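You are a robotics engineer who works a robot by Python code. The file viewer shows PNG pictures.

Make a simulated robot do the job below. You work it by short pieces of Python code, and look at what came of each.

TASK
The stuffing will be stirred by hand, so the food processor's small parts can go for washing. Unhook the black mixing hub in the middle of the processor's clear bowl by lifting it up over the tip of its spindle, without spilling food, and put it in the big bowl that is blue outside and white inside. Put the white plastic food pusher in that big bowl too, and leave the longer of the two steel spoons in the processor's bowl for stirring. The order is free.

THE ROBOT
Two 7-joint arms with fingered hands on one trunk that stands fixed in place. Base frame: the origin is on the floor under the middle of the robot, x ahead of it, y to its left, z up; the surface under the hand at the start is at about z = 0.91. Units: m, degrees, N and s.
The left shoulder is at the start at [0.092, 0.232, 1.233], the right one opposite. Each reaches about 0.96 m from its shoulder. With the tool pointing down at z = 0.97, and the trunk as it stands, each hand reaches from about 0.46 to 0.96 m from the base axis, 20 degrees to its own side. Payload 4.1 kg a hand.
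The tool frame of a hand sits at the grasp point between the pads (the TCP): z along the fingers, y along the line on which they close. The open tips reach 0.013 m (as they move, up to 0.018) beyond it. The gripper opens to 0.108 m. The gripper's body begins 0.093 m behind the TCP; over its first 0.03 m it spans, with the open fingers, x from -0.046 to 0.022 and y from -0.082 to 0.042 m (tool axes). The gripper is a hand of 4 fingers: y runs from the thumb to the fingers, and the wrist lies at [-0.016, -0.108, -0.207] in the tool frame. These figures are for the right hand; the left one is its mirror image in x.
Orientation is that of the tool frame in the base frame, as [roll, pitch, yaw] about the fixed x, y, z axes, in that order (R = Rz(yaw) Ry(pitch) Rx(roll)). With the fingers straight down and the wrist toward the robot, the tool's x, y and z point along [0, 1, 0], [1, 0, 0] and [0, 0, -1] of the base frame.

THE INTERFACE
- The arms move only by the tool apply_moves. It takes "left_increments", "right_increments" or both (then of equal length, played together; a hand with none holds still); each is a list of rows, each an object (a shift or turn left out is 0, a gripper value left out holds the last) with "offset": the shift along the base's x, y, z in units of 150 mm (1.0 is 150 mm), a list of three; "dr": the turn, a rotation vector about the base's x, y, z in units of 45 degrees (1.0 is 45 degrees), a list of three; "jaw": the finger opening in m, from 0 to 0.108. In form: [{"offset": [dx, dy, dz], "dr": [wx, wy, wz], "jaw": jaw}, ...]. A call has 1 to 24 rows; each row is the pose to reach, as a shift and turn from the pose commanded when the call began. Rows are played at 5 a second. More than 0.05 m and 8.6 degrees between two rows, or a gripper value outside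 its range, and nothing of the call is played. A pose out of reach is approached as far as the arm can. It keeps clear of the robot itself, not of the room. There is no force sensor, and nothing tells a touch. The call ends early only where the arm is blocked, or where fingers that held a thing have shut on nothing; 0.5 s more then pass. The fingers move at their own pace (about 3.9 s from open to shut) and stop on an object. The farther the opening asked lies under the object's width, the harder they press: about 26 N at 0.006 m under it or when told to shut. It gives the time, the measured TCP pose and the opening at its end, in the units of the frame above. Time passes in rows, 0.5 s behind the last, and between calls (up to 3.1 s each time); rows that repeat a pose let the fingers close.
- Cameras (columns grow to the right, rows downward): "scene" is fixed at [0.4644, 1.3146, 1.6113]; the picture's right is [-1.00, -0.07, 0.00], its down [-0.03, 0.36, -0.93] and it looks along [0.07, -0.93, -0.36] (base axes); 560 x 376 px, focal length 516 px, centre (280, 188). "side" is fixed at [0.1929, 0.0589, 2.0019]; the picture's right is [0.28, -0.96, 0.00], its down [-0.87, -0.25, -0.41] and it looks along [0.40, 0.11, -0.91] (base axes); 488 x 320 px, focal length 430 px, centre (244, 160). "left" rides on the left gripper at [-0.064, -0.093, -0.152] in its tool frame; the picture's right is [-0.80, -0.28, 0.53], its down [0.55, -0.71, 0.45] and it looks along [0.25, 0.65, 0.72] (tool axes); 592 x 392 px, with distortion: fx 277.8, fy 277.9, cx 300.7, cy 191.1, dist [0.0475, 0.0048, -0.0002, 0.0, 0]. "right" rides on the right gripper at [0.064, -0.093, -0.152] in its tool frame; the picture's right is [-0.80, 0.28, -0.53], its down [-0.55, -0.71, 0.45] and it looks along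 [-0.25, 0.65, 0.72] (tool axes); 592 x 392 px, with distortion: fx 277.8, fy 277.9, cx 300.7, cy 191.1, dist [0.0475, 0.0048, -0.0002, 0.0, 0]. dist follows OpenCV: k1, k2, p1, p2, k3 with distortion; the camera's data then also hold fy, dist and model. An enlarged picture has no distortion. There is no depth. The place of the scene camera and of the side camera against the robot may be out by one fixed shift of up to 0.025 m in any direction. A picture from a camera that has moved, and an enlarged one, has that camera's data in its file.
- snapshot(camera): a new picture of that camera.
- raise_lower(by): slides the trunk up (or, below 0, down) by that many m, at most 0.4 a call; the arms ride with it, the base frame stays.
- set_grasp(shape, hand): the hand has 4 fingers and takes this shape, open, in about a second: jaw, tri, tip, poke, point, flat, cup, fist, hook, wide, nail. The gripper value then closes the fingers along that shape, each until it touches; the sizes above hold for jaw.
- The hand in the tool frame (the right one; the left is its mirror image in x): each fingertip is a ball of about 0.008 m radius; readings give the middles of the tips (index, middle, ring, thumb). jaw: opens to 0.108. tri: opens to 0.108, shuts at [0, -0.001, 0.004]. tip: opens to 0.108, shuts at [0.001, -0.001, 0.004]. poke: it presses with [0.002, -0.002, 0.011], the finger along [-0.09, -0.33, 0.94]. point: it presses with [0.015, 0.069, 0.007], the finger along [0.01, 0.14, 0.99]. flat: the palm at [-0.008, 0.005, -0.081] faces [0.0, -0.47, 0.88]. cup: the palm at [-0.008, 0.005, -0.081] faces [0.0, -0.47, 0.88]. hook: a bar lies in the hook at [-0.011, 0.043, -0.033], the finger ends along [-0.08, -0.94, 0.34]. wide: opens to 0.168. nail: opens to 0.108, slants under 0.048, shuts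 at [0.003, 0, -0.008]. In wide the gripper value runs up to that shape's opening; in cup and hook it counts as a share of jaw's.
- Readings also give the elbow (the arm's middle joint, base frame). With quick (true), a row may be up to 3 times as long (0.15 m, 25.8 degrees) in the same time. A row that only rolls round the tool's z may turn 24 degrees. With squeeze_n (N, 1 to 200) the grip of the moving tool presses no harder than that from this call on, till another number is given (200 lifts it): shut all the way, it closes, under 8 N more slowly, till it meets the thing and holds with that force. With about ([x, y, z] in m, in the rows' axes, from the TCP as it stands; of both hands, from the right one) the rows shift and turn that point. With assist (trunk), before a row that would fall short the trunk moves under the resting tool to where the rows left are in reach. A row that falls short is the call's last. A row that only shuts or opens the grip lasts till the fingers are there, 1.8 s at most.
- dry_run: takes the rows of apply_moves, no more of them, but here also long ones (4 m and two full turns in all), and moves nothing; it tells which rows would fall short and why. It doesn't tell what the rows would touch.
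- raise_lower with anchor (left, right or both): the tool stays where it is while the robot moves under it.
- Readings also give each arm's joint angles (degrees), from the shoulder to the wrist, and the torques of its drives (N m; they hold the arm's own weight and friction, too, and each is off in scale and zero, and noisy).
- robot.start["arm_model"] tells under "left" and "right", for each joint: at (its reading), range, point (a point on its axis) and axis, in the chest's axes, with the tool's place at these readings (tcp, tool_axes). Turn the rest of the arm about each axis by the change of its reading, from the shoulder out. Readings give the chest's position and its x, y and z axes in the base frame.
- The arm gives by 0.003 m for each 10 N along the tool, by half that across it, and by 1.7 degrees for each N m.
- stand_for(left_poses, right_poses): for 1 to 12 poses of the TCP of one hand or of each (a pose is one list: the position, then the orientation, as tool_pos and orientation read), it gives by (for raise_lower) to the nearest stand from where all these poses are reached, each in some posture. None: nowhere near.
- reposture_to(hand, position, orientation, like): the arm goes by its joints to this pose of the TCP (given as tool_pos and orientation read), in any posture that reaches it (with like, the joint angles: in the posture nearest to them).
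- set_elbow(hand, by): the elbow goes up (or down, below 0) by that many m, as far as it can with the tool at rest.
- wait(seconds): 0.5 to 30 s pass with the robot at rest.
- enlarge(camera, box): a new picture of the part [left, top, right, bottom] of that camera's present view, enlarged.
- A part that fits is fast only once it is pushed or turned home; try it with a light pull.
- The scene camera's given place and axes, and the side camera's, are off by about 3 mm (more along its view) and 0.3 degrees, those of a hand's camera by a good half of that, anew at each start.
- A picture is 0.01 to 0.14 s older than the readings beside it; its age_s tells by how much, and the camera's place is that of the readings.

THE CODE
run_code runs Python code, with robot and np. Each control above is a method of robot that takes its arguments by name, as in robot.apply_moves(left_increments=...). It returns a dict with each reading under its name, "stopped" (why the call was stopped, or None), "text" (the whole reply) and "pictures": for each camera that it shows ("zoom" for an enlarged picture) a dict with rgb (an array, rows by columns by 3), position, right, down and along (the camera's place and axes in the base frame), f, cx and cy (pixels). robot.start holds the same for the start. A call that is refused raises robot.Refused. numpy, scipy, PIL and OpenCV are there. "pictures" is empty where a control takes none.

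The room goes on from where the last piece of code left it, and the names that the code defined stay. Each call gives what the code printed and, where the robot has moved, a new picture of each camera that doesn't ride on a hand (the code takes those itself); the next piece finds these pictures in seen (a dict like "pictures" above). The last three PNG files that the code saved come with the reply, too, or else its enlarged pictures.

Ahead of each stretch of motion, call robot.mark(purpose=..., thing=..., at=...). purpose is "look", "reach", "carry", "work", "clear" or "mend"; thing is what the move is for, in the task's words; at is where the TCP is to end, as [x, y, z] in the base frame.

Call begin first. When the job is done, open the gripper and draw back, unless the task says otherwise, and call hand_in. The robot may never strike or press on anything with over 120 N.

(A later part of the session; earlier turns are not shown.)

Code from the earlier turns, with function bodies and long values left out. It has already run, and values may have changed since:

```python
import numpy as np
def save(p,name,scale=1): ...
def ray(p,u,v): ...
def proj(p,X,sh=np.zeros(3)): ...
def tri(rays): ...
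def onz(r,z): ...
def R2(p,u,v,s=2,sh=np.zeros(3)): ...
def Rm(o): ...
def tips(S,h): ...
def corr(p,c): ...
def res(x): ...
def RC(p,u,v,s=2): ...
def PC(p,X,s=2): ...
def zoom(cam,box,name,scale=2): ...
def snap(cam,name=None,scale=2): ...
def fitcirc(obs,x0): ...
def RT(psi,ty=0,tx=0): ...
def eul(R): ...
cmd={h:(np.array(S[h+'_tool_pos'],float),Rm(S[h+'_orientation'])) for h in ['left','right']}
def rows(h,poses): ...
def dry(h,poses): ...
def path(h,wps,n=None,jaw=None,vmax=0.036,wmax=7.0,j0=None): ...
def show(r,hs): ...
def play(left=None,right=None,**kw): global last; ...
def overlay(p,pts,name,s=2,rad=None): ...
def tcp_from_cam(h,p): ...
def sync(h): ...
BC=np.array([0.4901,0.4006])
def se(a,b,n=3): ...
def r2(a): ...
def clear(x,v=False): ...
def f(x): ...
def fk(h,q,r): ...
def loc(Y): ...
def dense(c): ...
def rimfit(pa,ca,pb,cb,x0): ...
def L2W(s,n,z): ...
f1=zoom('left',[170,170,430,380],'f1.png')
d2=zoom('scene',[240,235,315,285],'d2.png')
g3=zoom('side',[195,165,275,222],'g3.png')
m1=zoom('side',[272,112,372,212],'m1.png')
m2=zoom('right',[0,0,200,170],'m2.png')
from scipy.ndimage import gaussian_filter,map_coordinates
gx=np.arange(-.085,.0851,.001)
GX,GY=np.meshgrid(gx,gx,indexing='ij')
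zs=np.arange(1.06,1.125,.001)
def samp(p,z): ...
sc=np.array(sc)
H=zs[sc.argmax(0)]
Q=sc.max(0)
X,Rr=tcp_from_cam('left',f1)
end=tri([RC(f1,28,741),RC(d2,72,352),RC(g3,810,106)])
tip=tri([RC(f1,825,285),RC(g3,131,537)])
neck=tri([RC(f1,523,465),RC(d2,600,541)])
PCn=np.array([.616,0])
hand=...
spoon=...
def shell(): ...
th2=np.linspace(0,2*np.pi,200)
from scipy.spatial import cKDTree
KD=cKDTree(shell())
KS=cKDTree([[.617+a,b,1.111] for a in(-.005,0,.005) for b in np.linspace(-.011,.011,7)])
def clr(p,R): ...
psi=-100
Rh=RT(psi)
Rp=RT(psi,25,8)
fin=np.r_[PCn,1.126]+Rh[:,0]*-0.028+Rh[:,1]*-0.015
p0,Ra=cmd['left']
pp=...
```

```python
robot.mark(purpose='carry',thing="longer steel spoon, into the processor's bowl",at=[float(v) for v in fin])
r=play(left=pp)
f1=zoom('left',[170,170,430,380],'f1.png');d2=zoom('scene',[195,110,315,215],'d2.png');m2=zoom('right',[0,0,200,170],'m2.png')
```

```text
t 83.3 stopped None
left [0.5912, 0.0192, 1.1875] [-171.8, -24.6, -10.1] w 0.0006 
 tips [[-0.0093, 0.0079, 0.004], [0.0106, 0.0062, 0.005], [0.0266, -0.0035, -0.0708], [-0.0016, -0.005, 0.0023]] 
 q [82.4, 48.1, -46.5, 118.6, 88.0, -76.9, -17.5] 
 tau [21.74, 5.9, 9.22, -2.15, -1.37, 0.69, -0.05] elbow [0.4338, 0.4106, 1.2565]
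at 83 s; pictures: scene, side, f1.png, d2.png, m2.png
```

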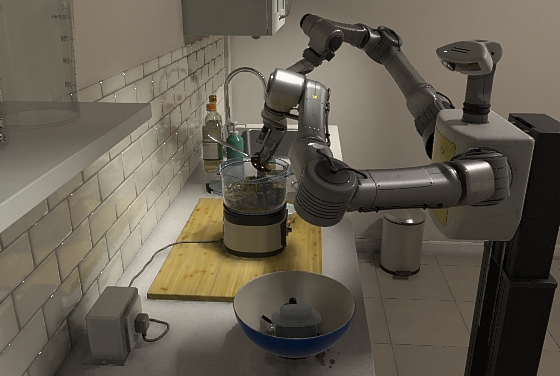

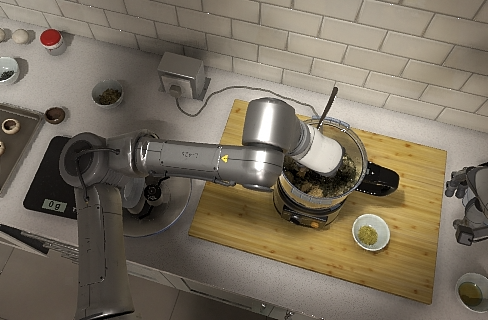

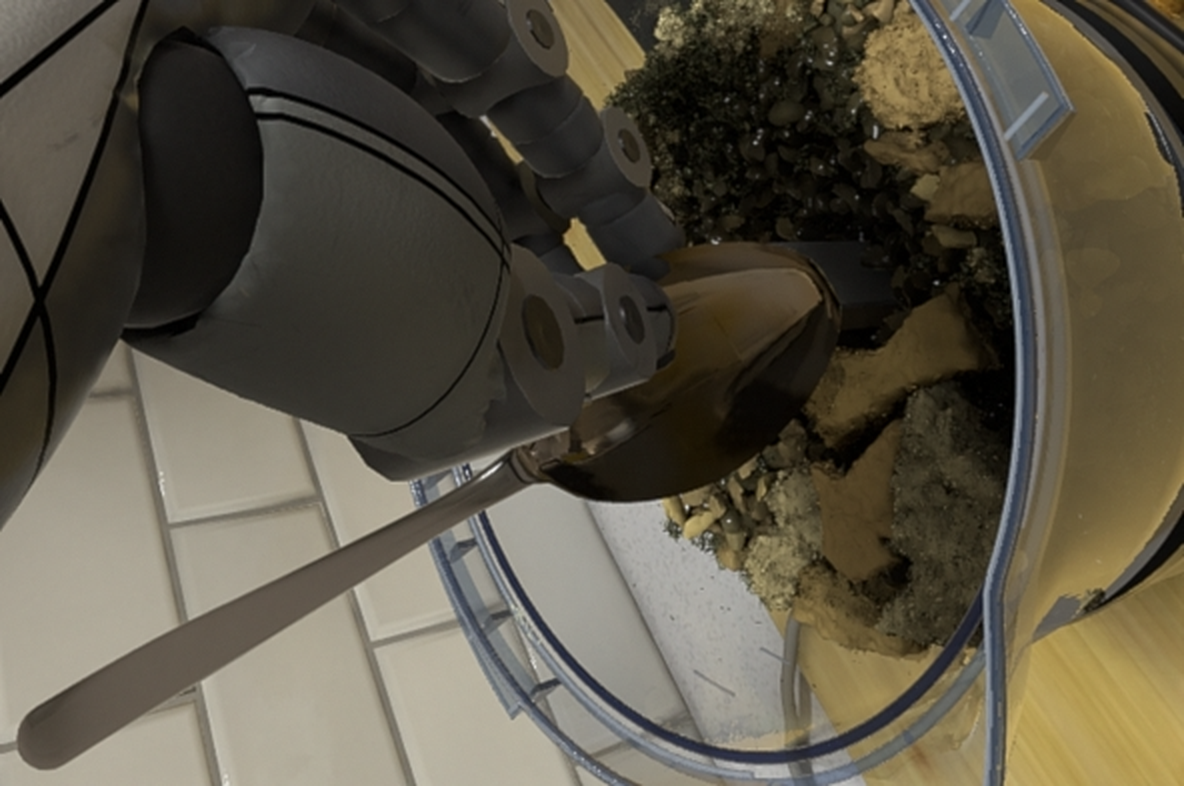

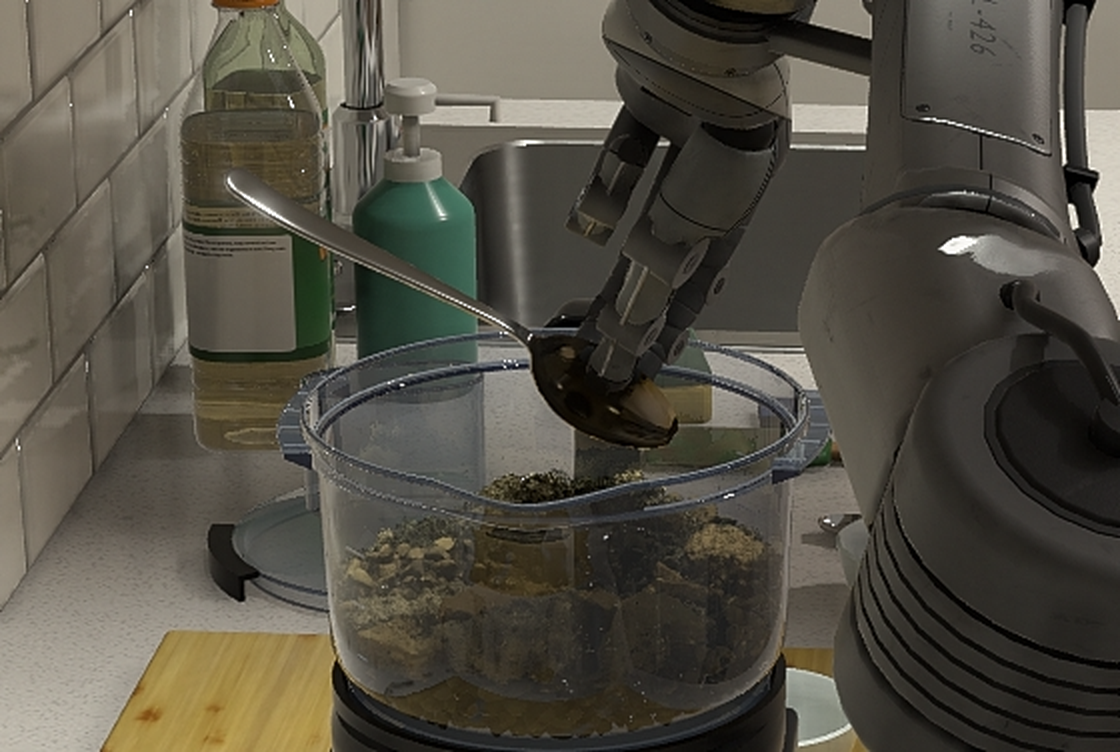

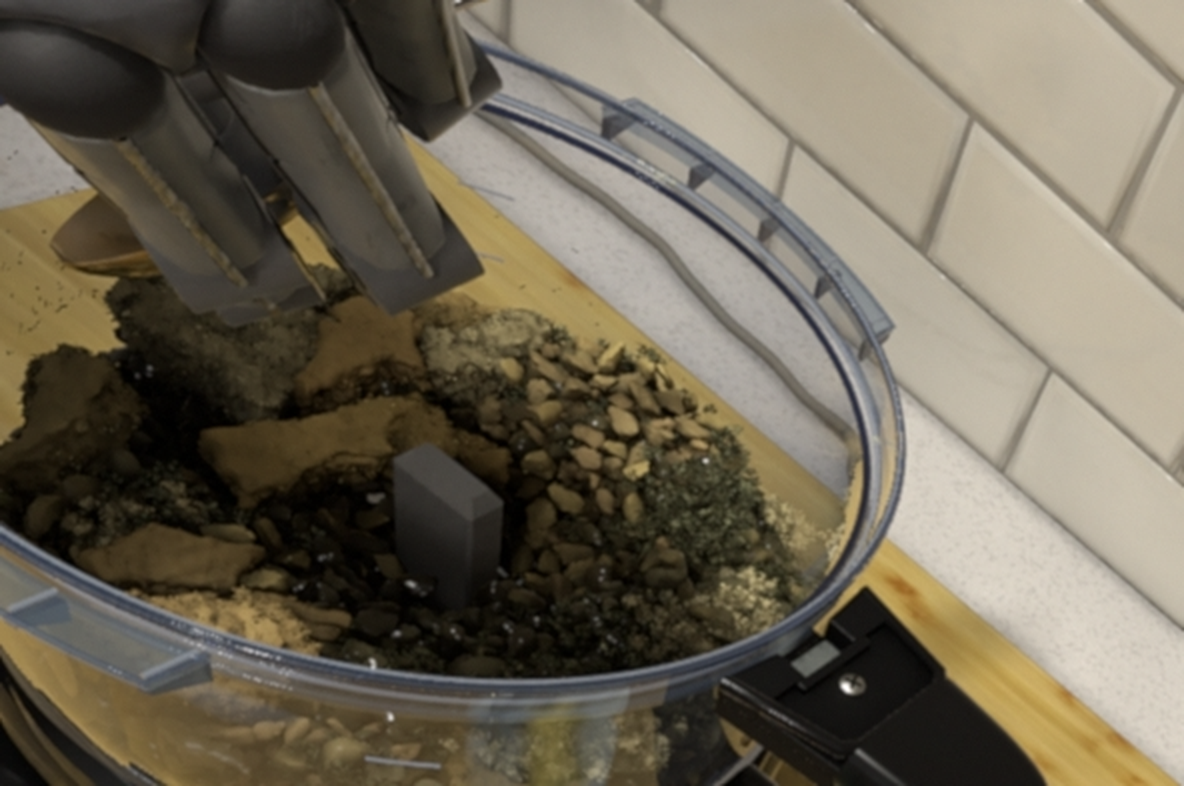

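```python
r=play(left=path('left',[(fin+[0.002,0,0],Rp)],n=10))
f1=zoom('left',[170,170,430,380],'f1.png');d2=zoom('scene',[205,140,305,220],'d2.png');m2=zoom('right',[0,0,200,170],'m2.png')
```

```text
t 85.8 stopped None
left [0.5925, 0.0188, 1.1246] [-171.8, -24.6, -10.1] w 0.0016 
 tips [[-0.009, 0.0081, 0.0028], [0.0106, 0.0062, 0.005], [0.0266, -0.0035, -0.0708], [-0.002, -0.0061, 0.0021]] 
 q [76.0, 47.5, -50.0, 121.6, 80.7, -73.3, -17.4] 
 tau [22.67, 5.59, 10.12, -0.66, -1.33, 0.49, 0.04] elbow [0.4281, 0.4199, 1.216]
at 87 s; pictures: scene, side, f1.png, d2.png, m2.png
```

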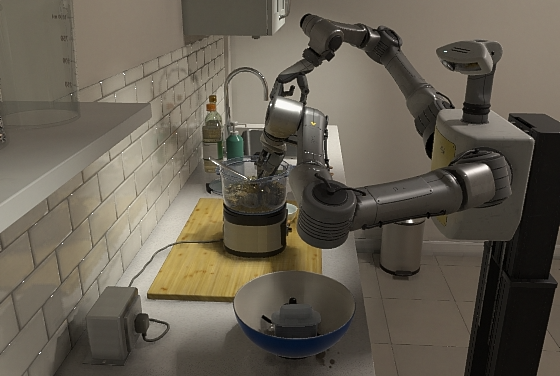

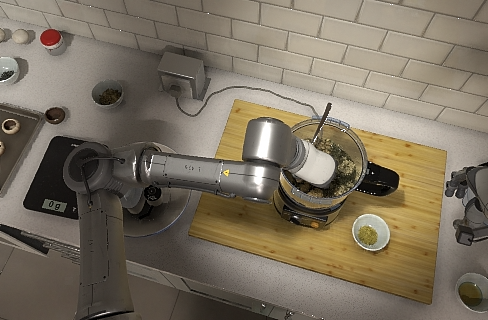

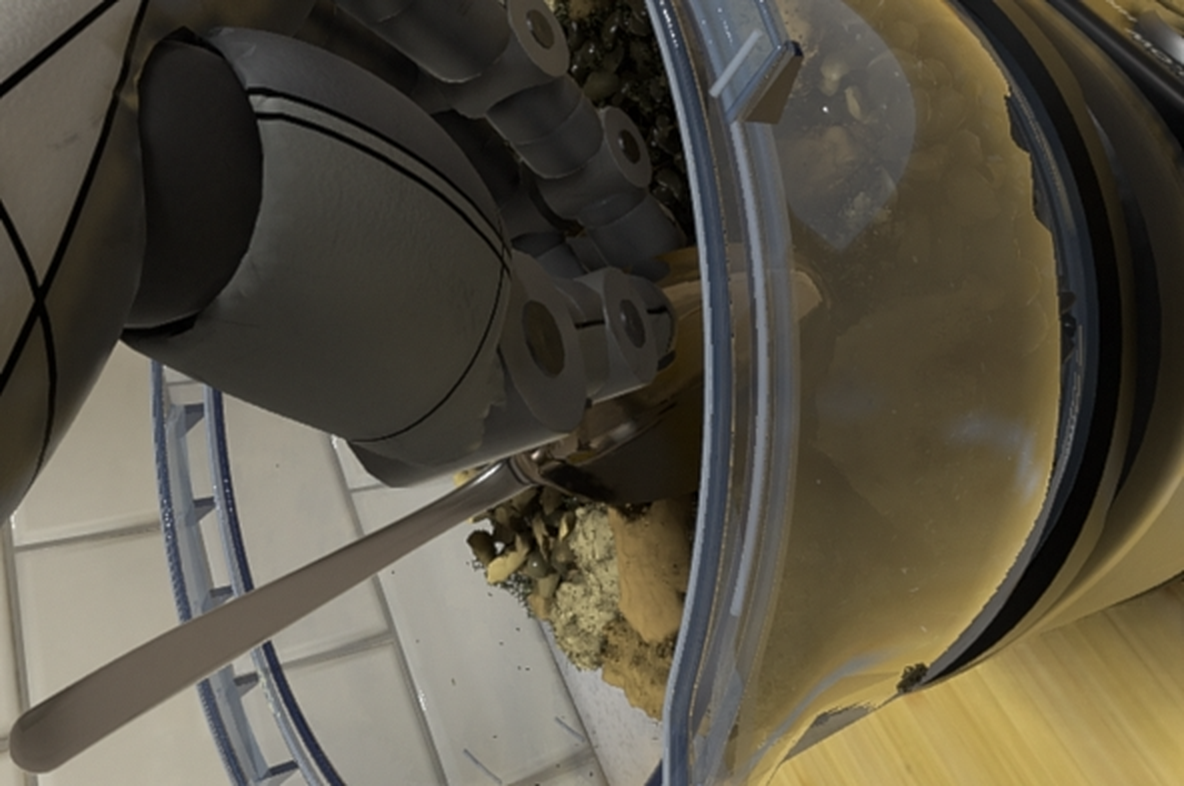

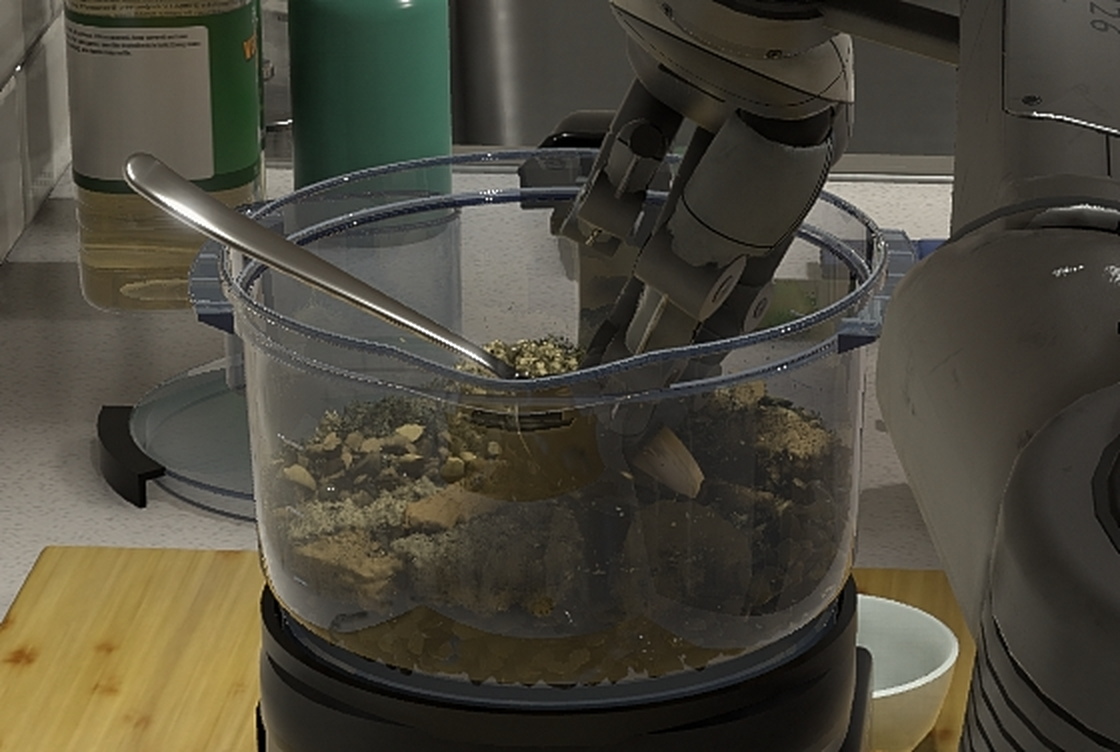

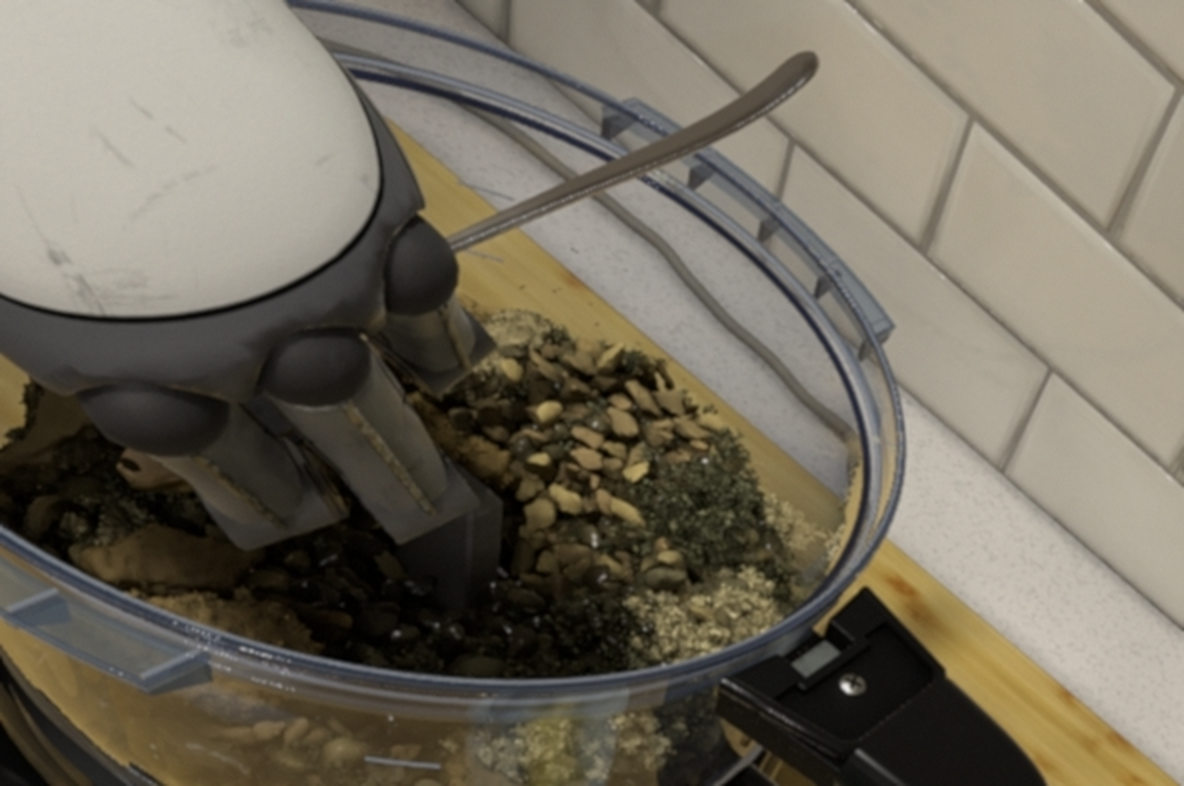

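```python
robot.mark(purpose='clear',thing='longer steel spoon',at=[0.53,0.20,1.30])
p0,Ra=cmd['left']
r=play(left=[(p0,Ra,0.02)])
f1=zoom('left',[170,170,430,380],'f1.png');d2=zoom('scene',[205,140,305,220],'d2.png');m2=zoom('right',[0,0,200,170],'m2.png')
```

```text
t 88.6 stopped None
left [0.5925, 0.0188, 1.1248] [-171.7, -24.8, -10.1] w 0.0189 
 tips [[-0.0095, 0.0181, 0.004], [0.0093, 0.0184, 0.0046], [0.0266, -0.0077, -0.0612], [0.001, -0.0185, 0.0031]] 
 q [76.0, 47.5, -49.9, 121.6, 80.7, -73.3, -17.4] 
 tau [22.35, 5.22, 9.21, -1.26, -1.27, 0.56, 0.07] elbow [0.4281, 0.4199, 1.216]
at 90 s; pictures: scene, side, f1.png, d2.png, m2.png
```

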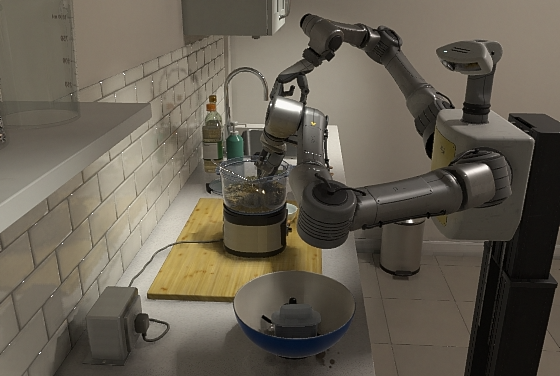

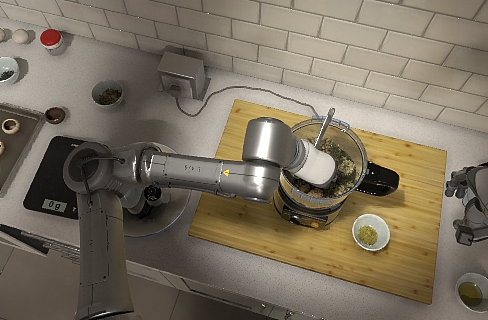

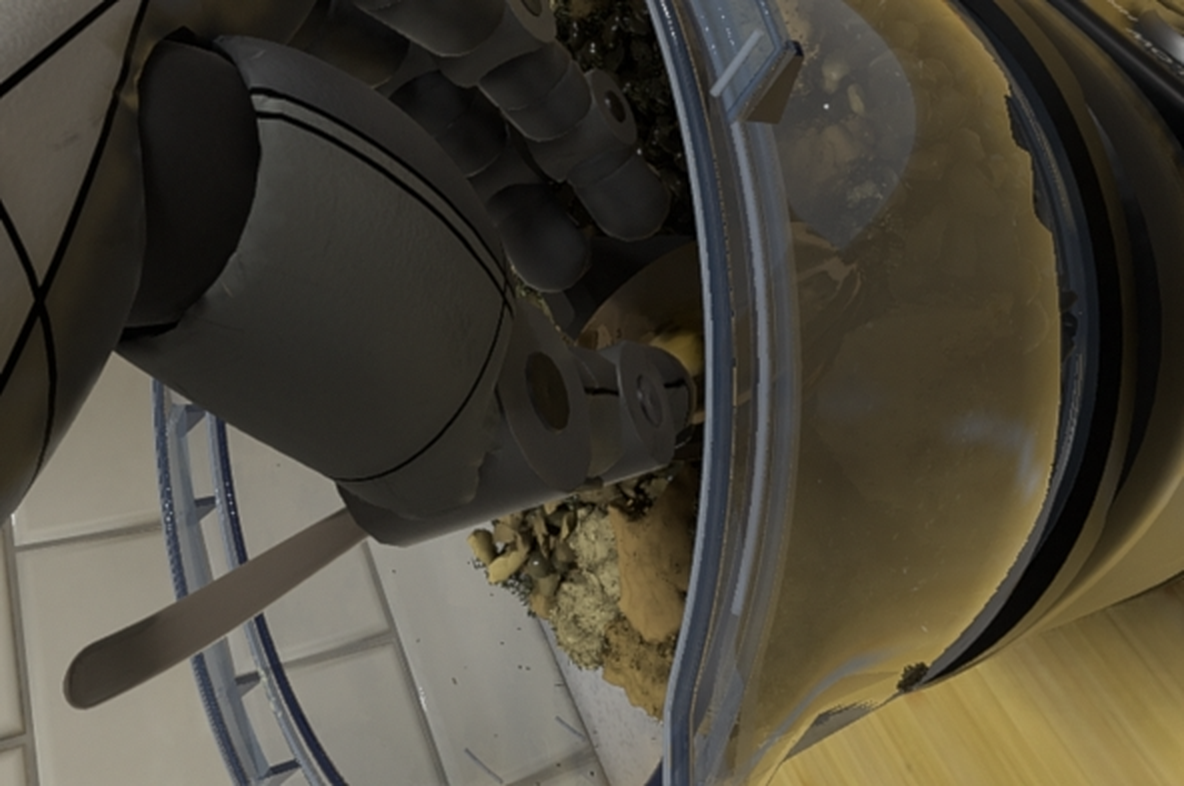

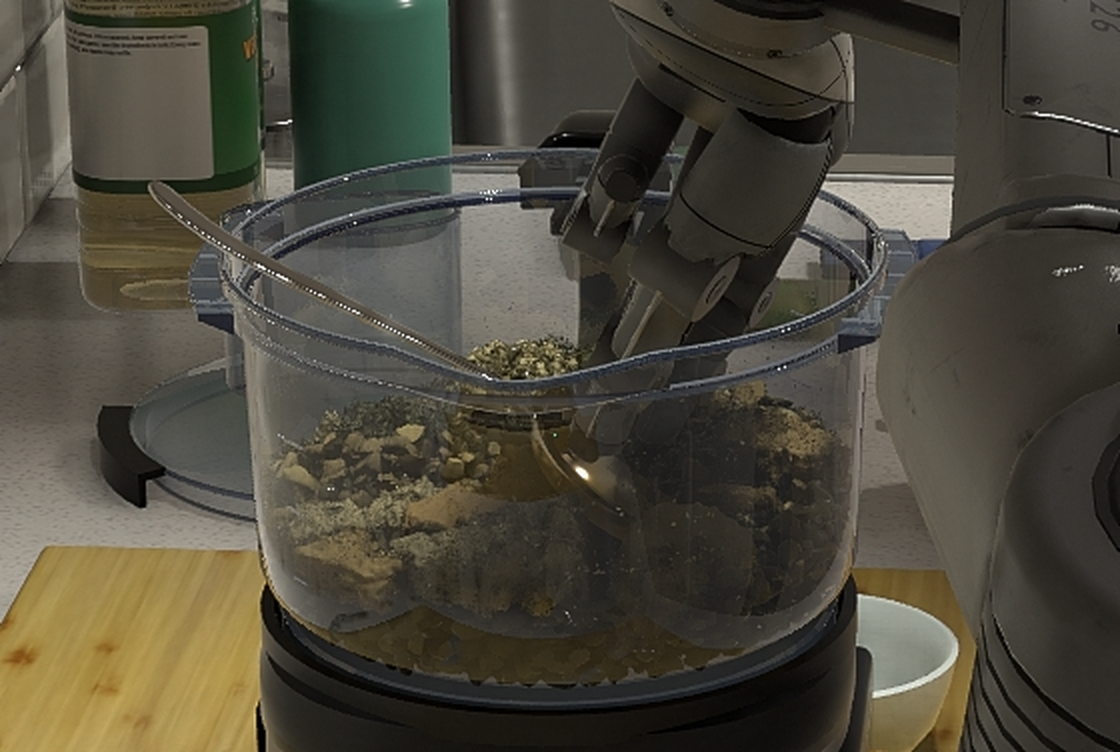

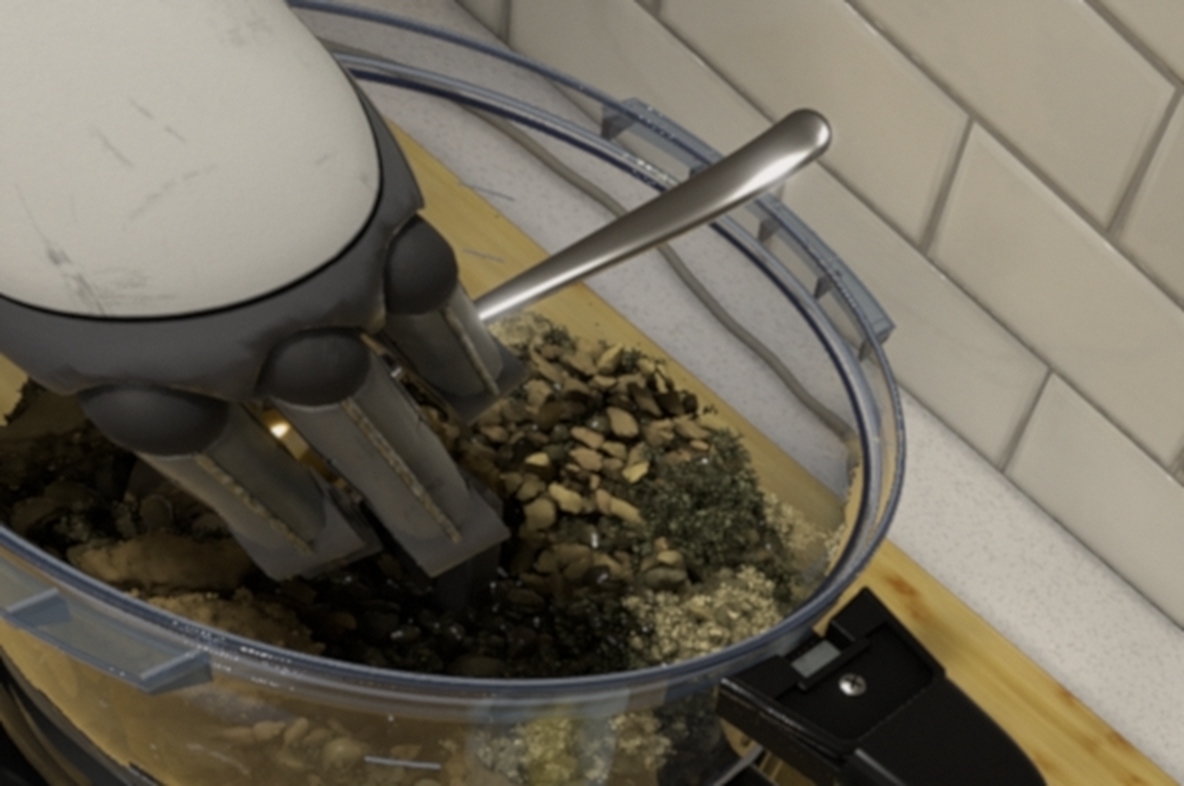

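```python
robot.mark(purpose='clear',thing='longer steel spoon',at=[0.55,0.22,1.31])
p0,Ra=cmd['left']
pp=path('left',[(p0+[-0.004,0,0.095],Ra),([.55,.22,1.31],RT(-65,5,0))],n=16)
pp=[(q[0],q[1],None if q[0][2]<1.235 else 0.09) for q in pp]
r=play(left=pp)
d2=zoom('scene',[195,140,325,265],'d2.png');m1=zoom('side',[255,100,405,240],'m1.png');d3=zoom('scene',[225,255,365,365],'d3.png')
```

```text
t 93.7 stopped None
left [0.5502, 0.2192, 1.3076] [-179.7, -4.9, 24.9] w 0.0904 
 tips [[-0.0107, 0.0523, 0.005], [0.0101, 0.0526, 0.0037], [0.027, -0.0076, -0.0595], [0.0059, -0.0519, 0.0028]] 
 q [83.2, 73.9, -32.5, 112.0, 113.6, -86.3, 0.5] 
 tau [18.01, 5.6, 8.21, -3.51, -0.95, 0.64, 0.07] elbow [0.3182, 0.5287, 1.3201]
at 94 s; pictures: scene, side, d2.png, m1.png, d3.png
```

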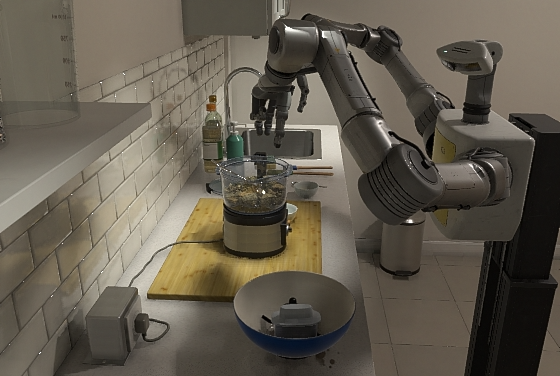

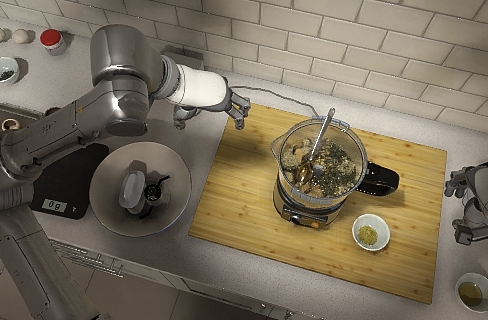

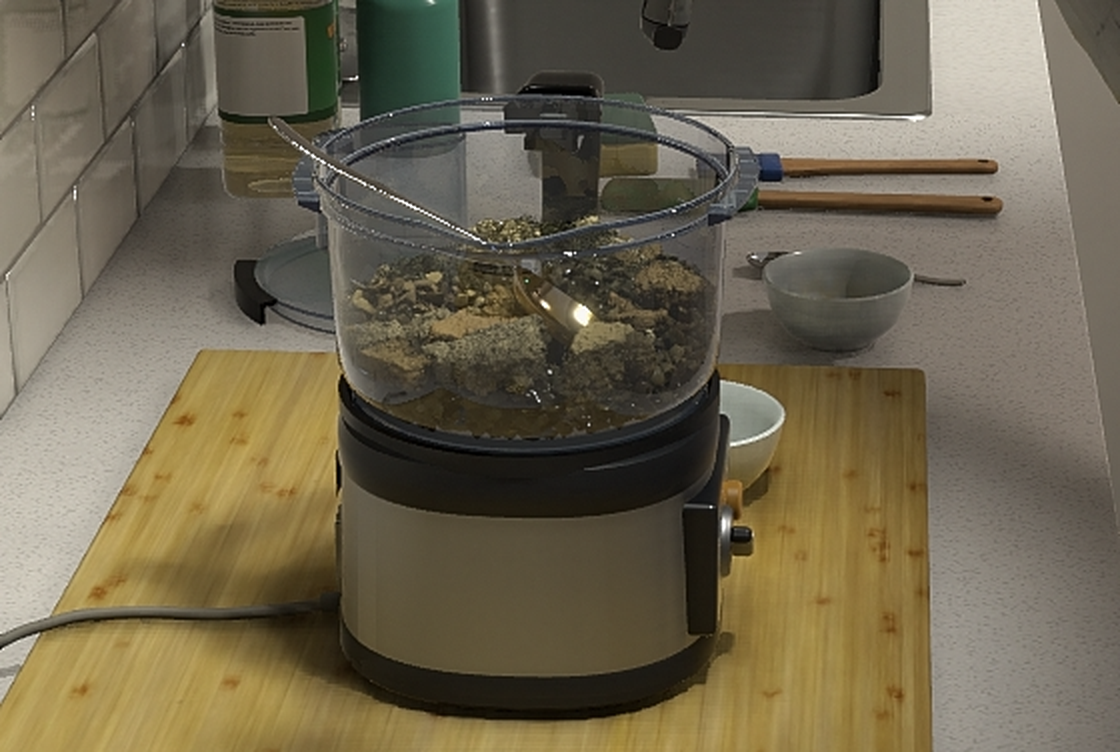

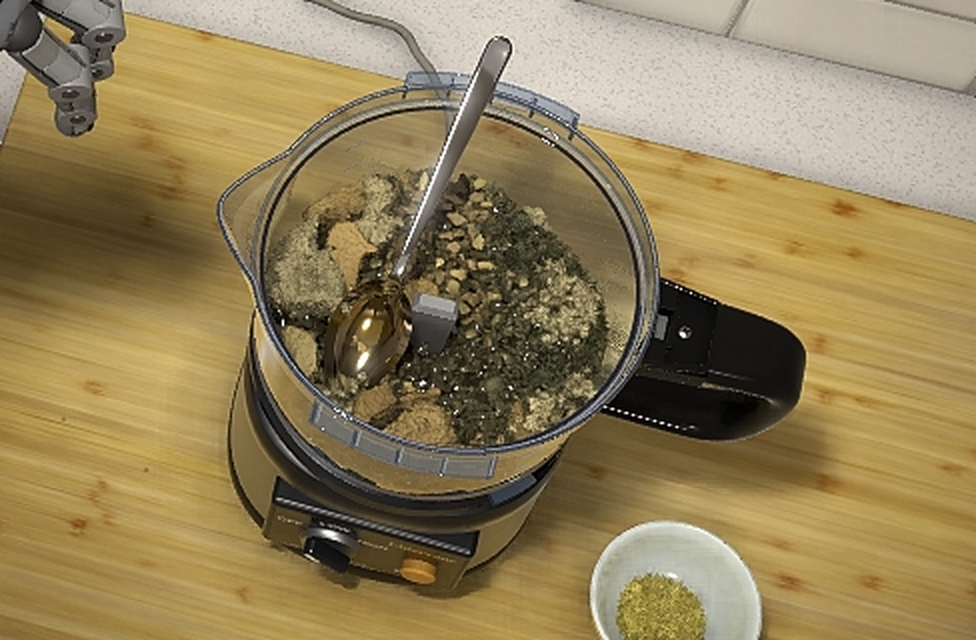

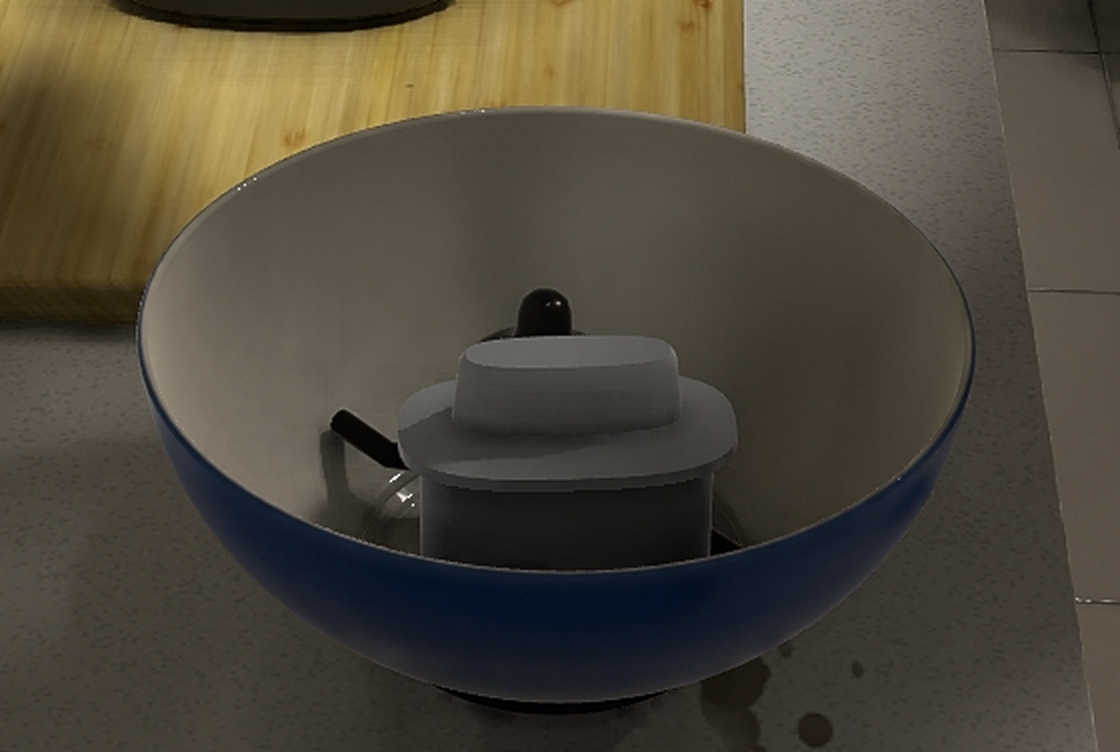

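Request:
hand_in()

```text
Handed in.
```

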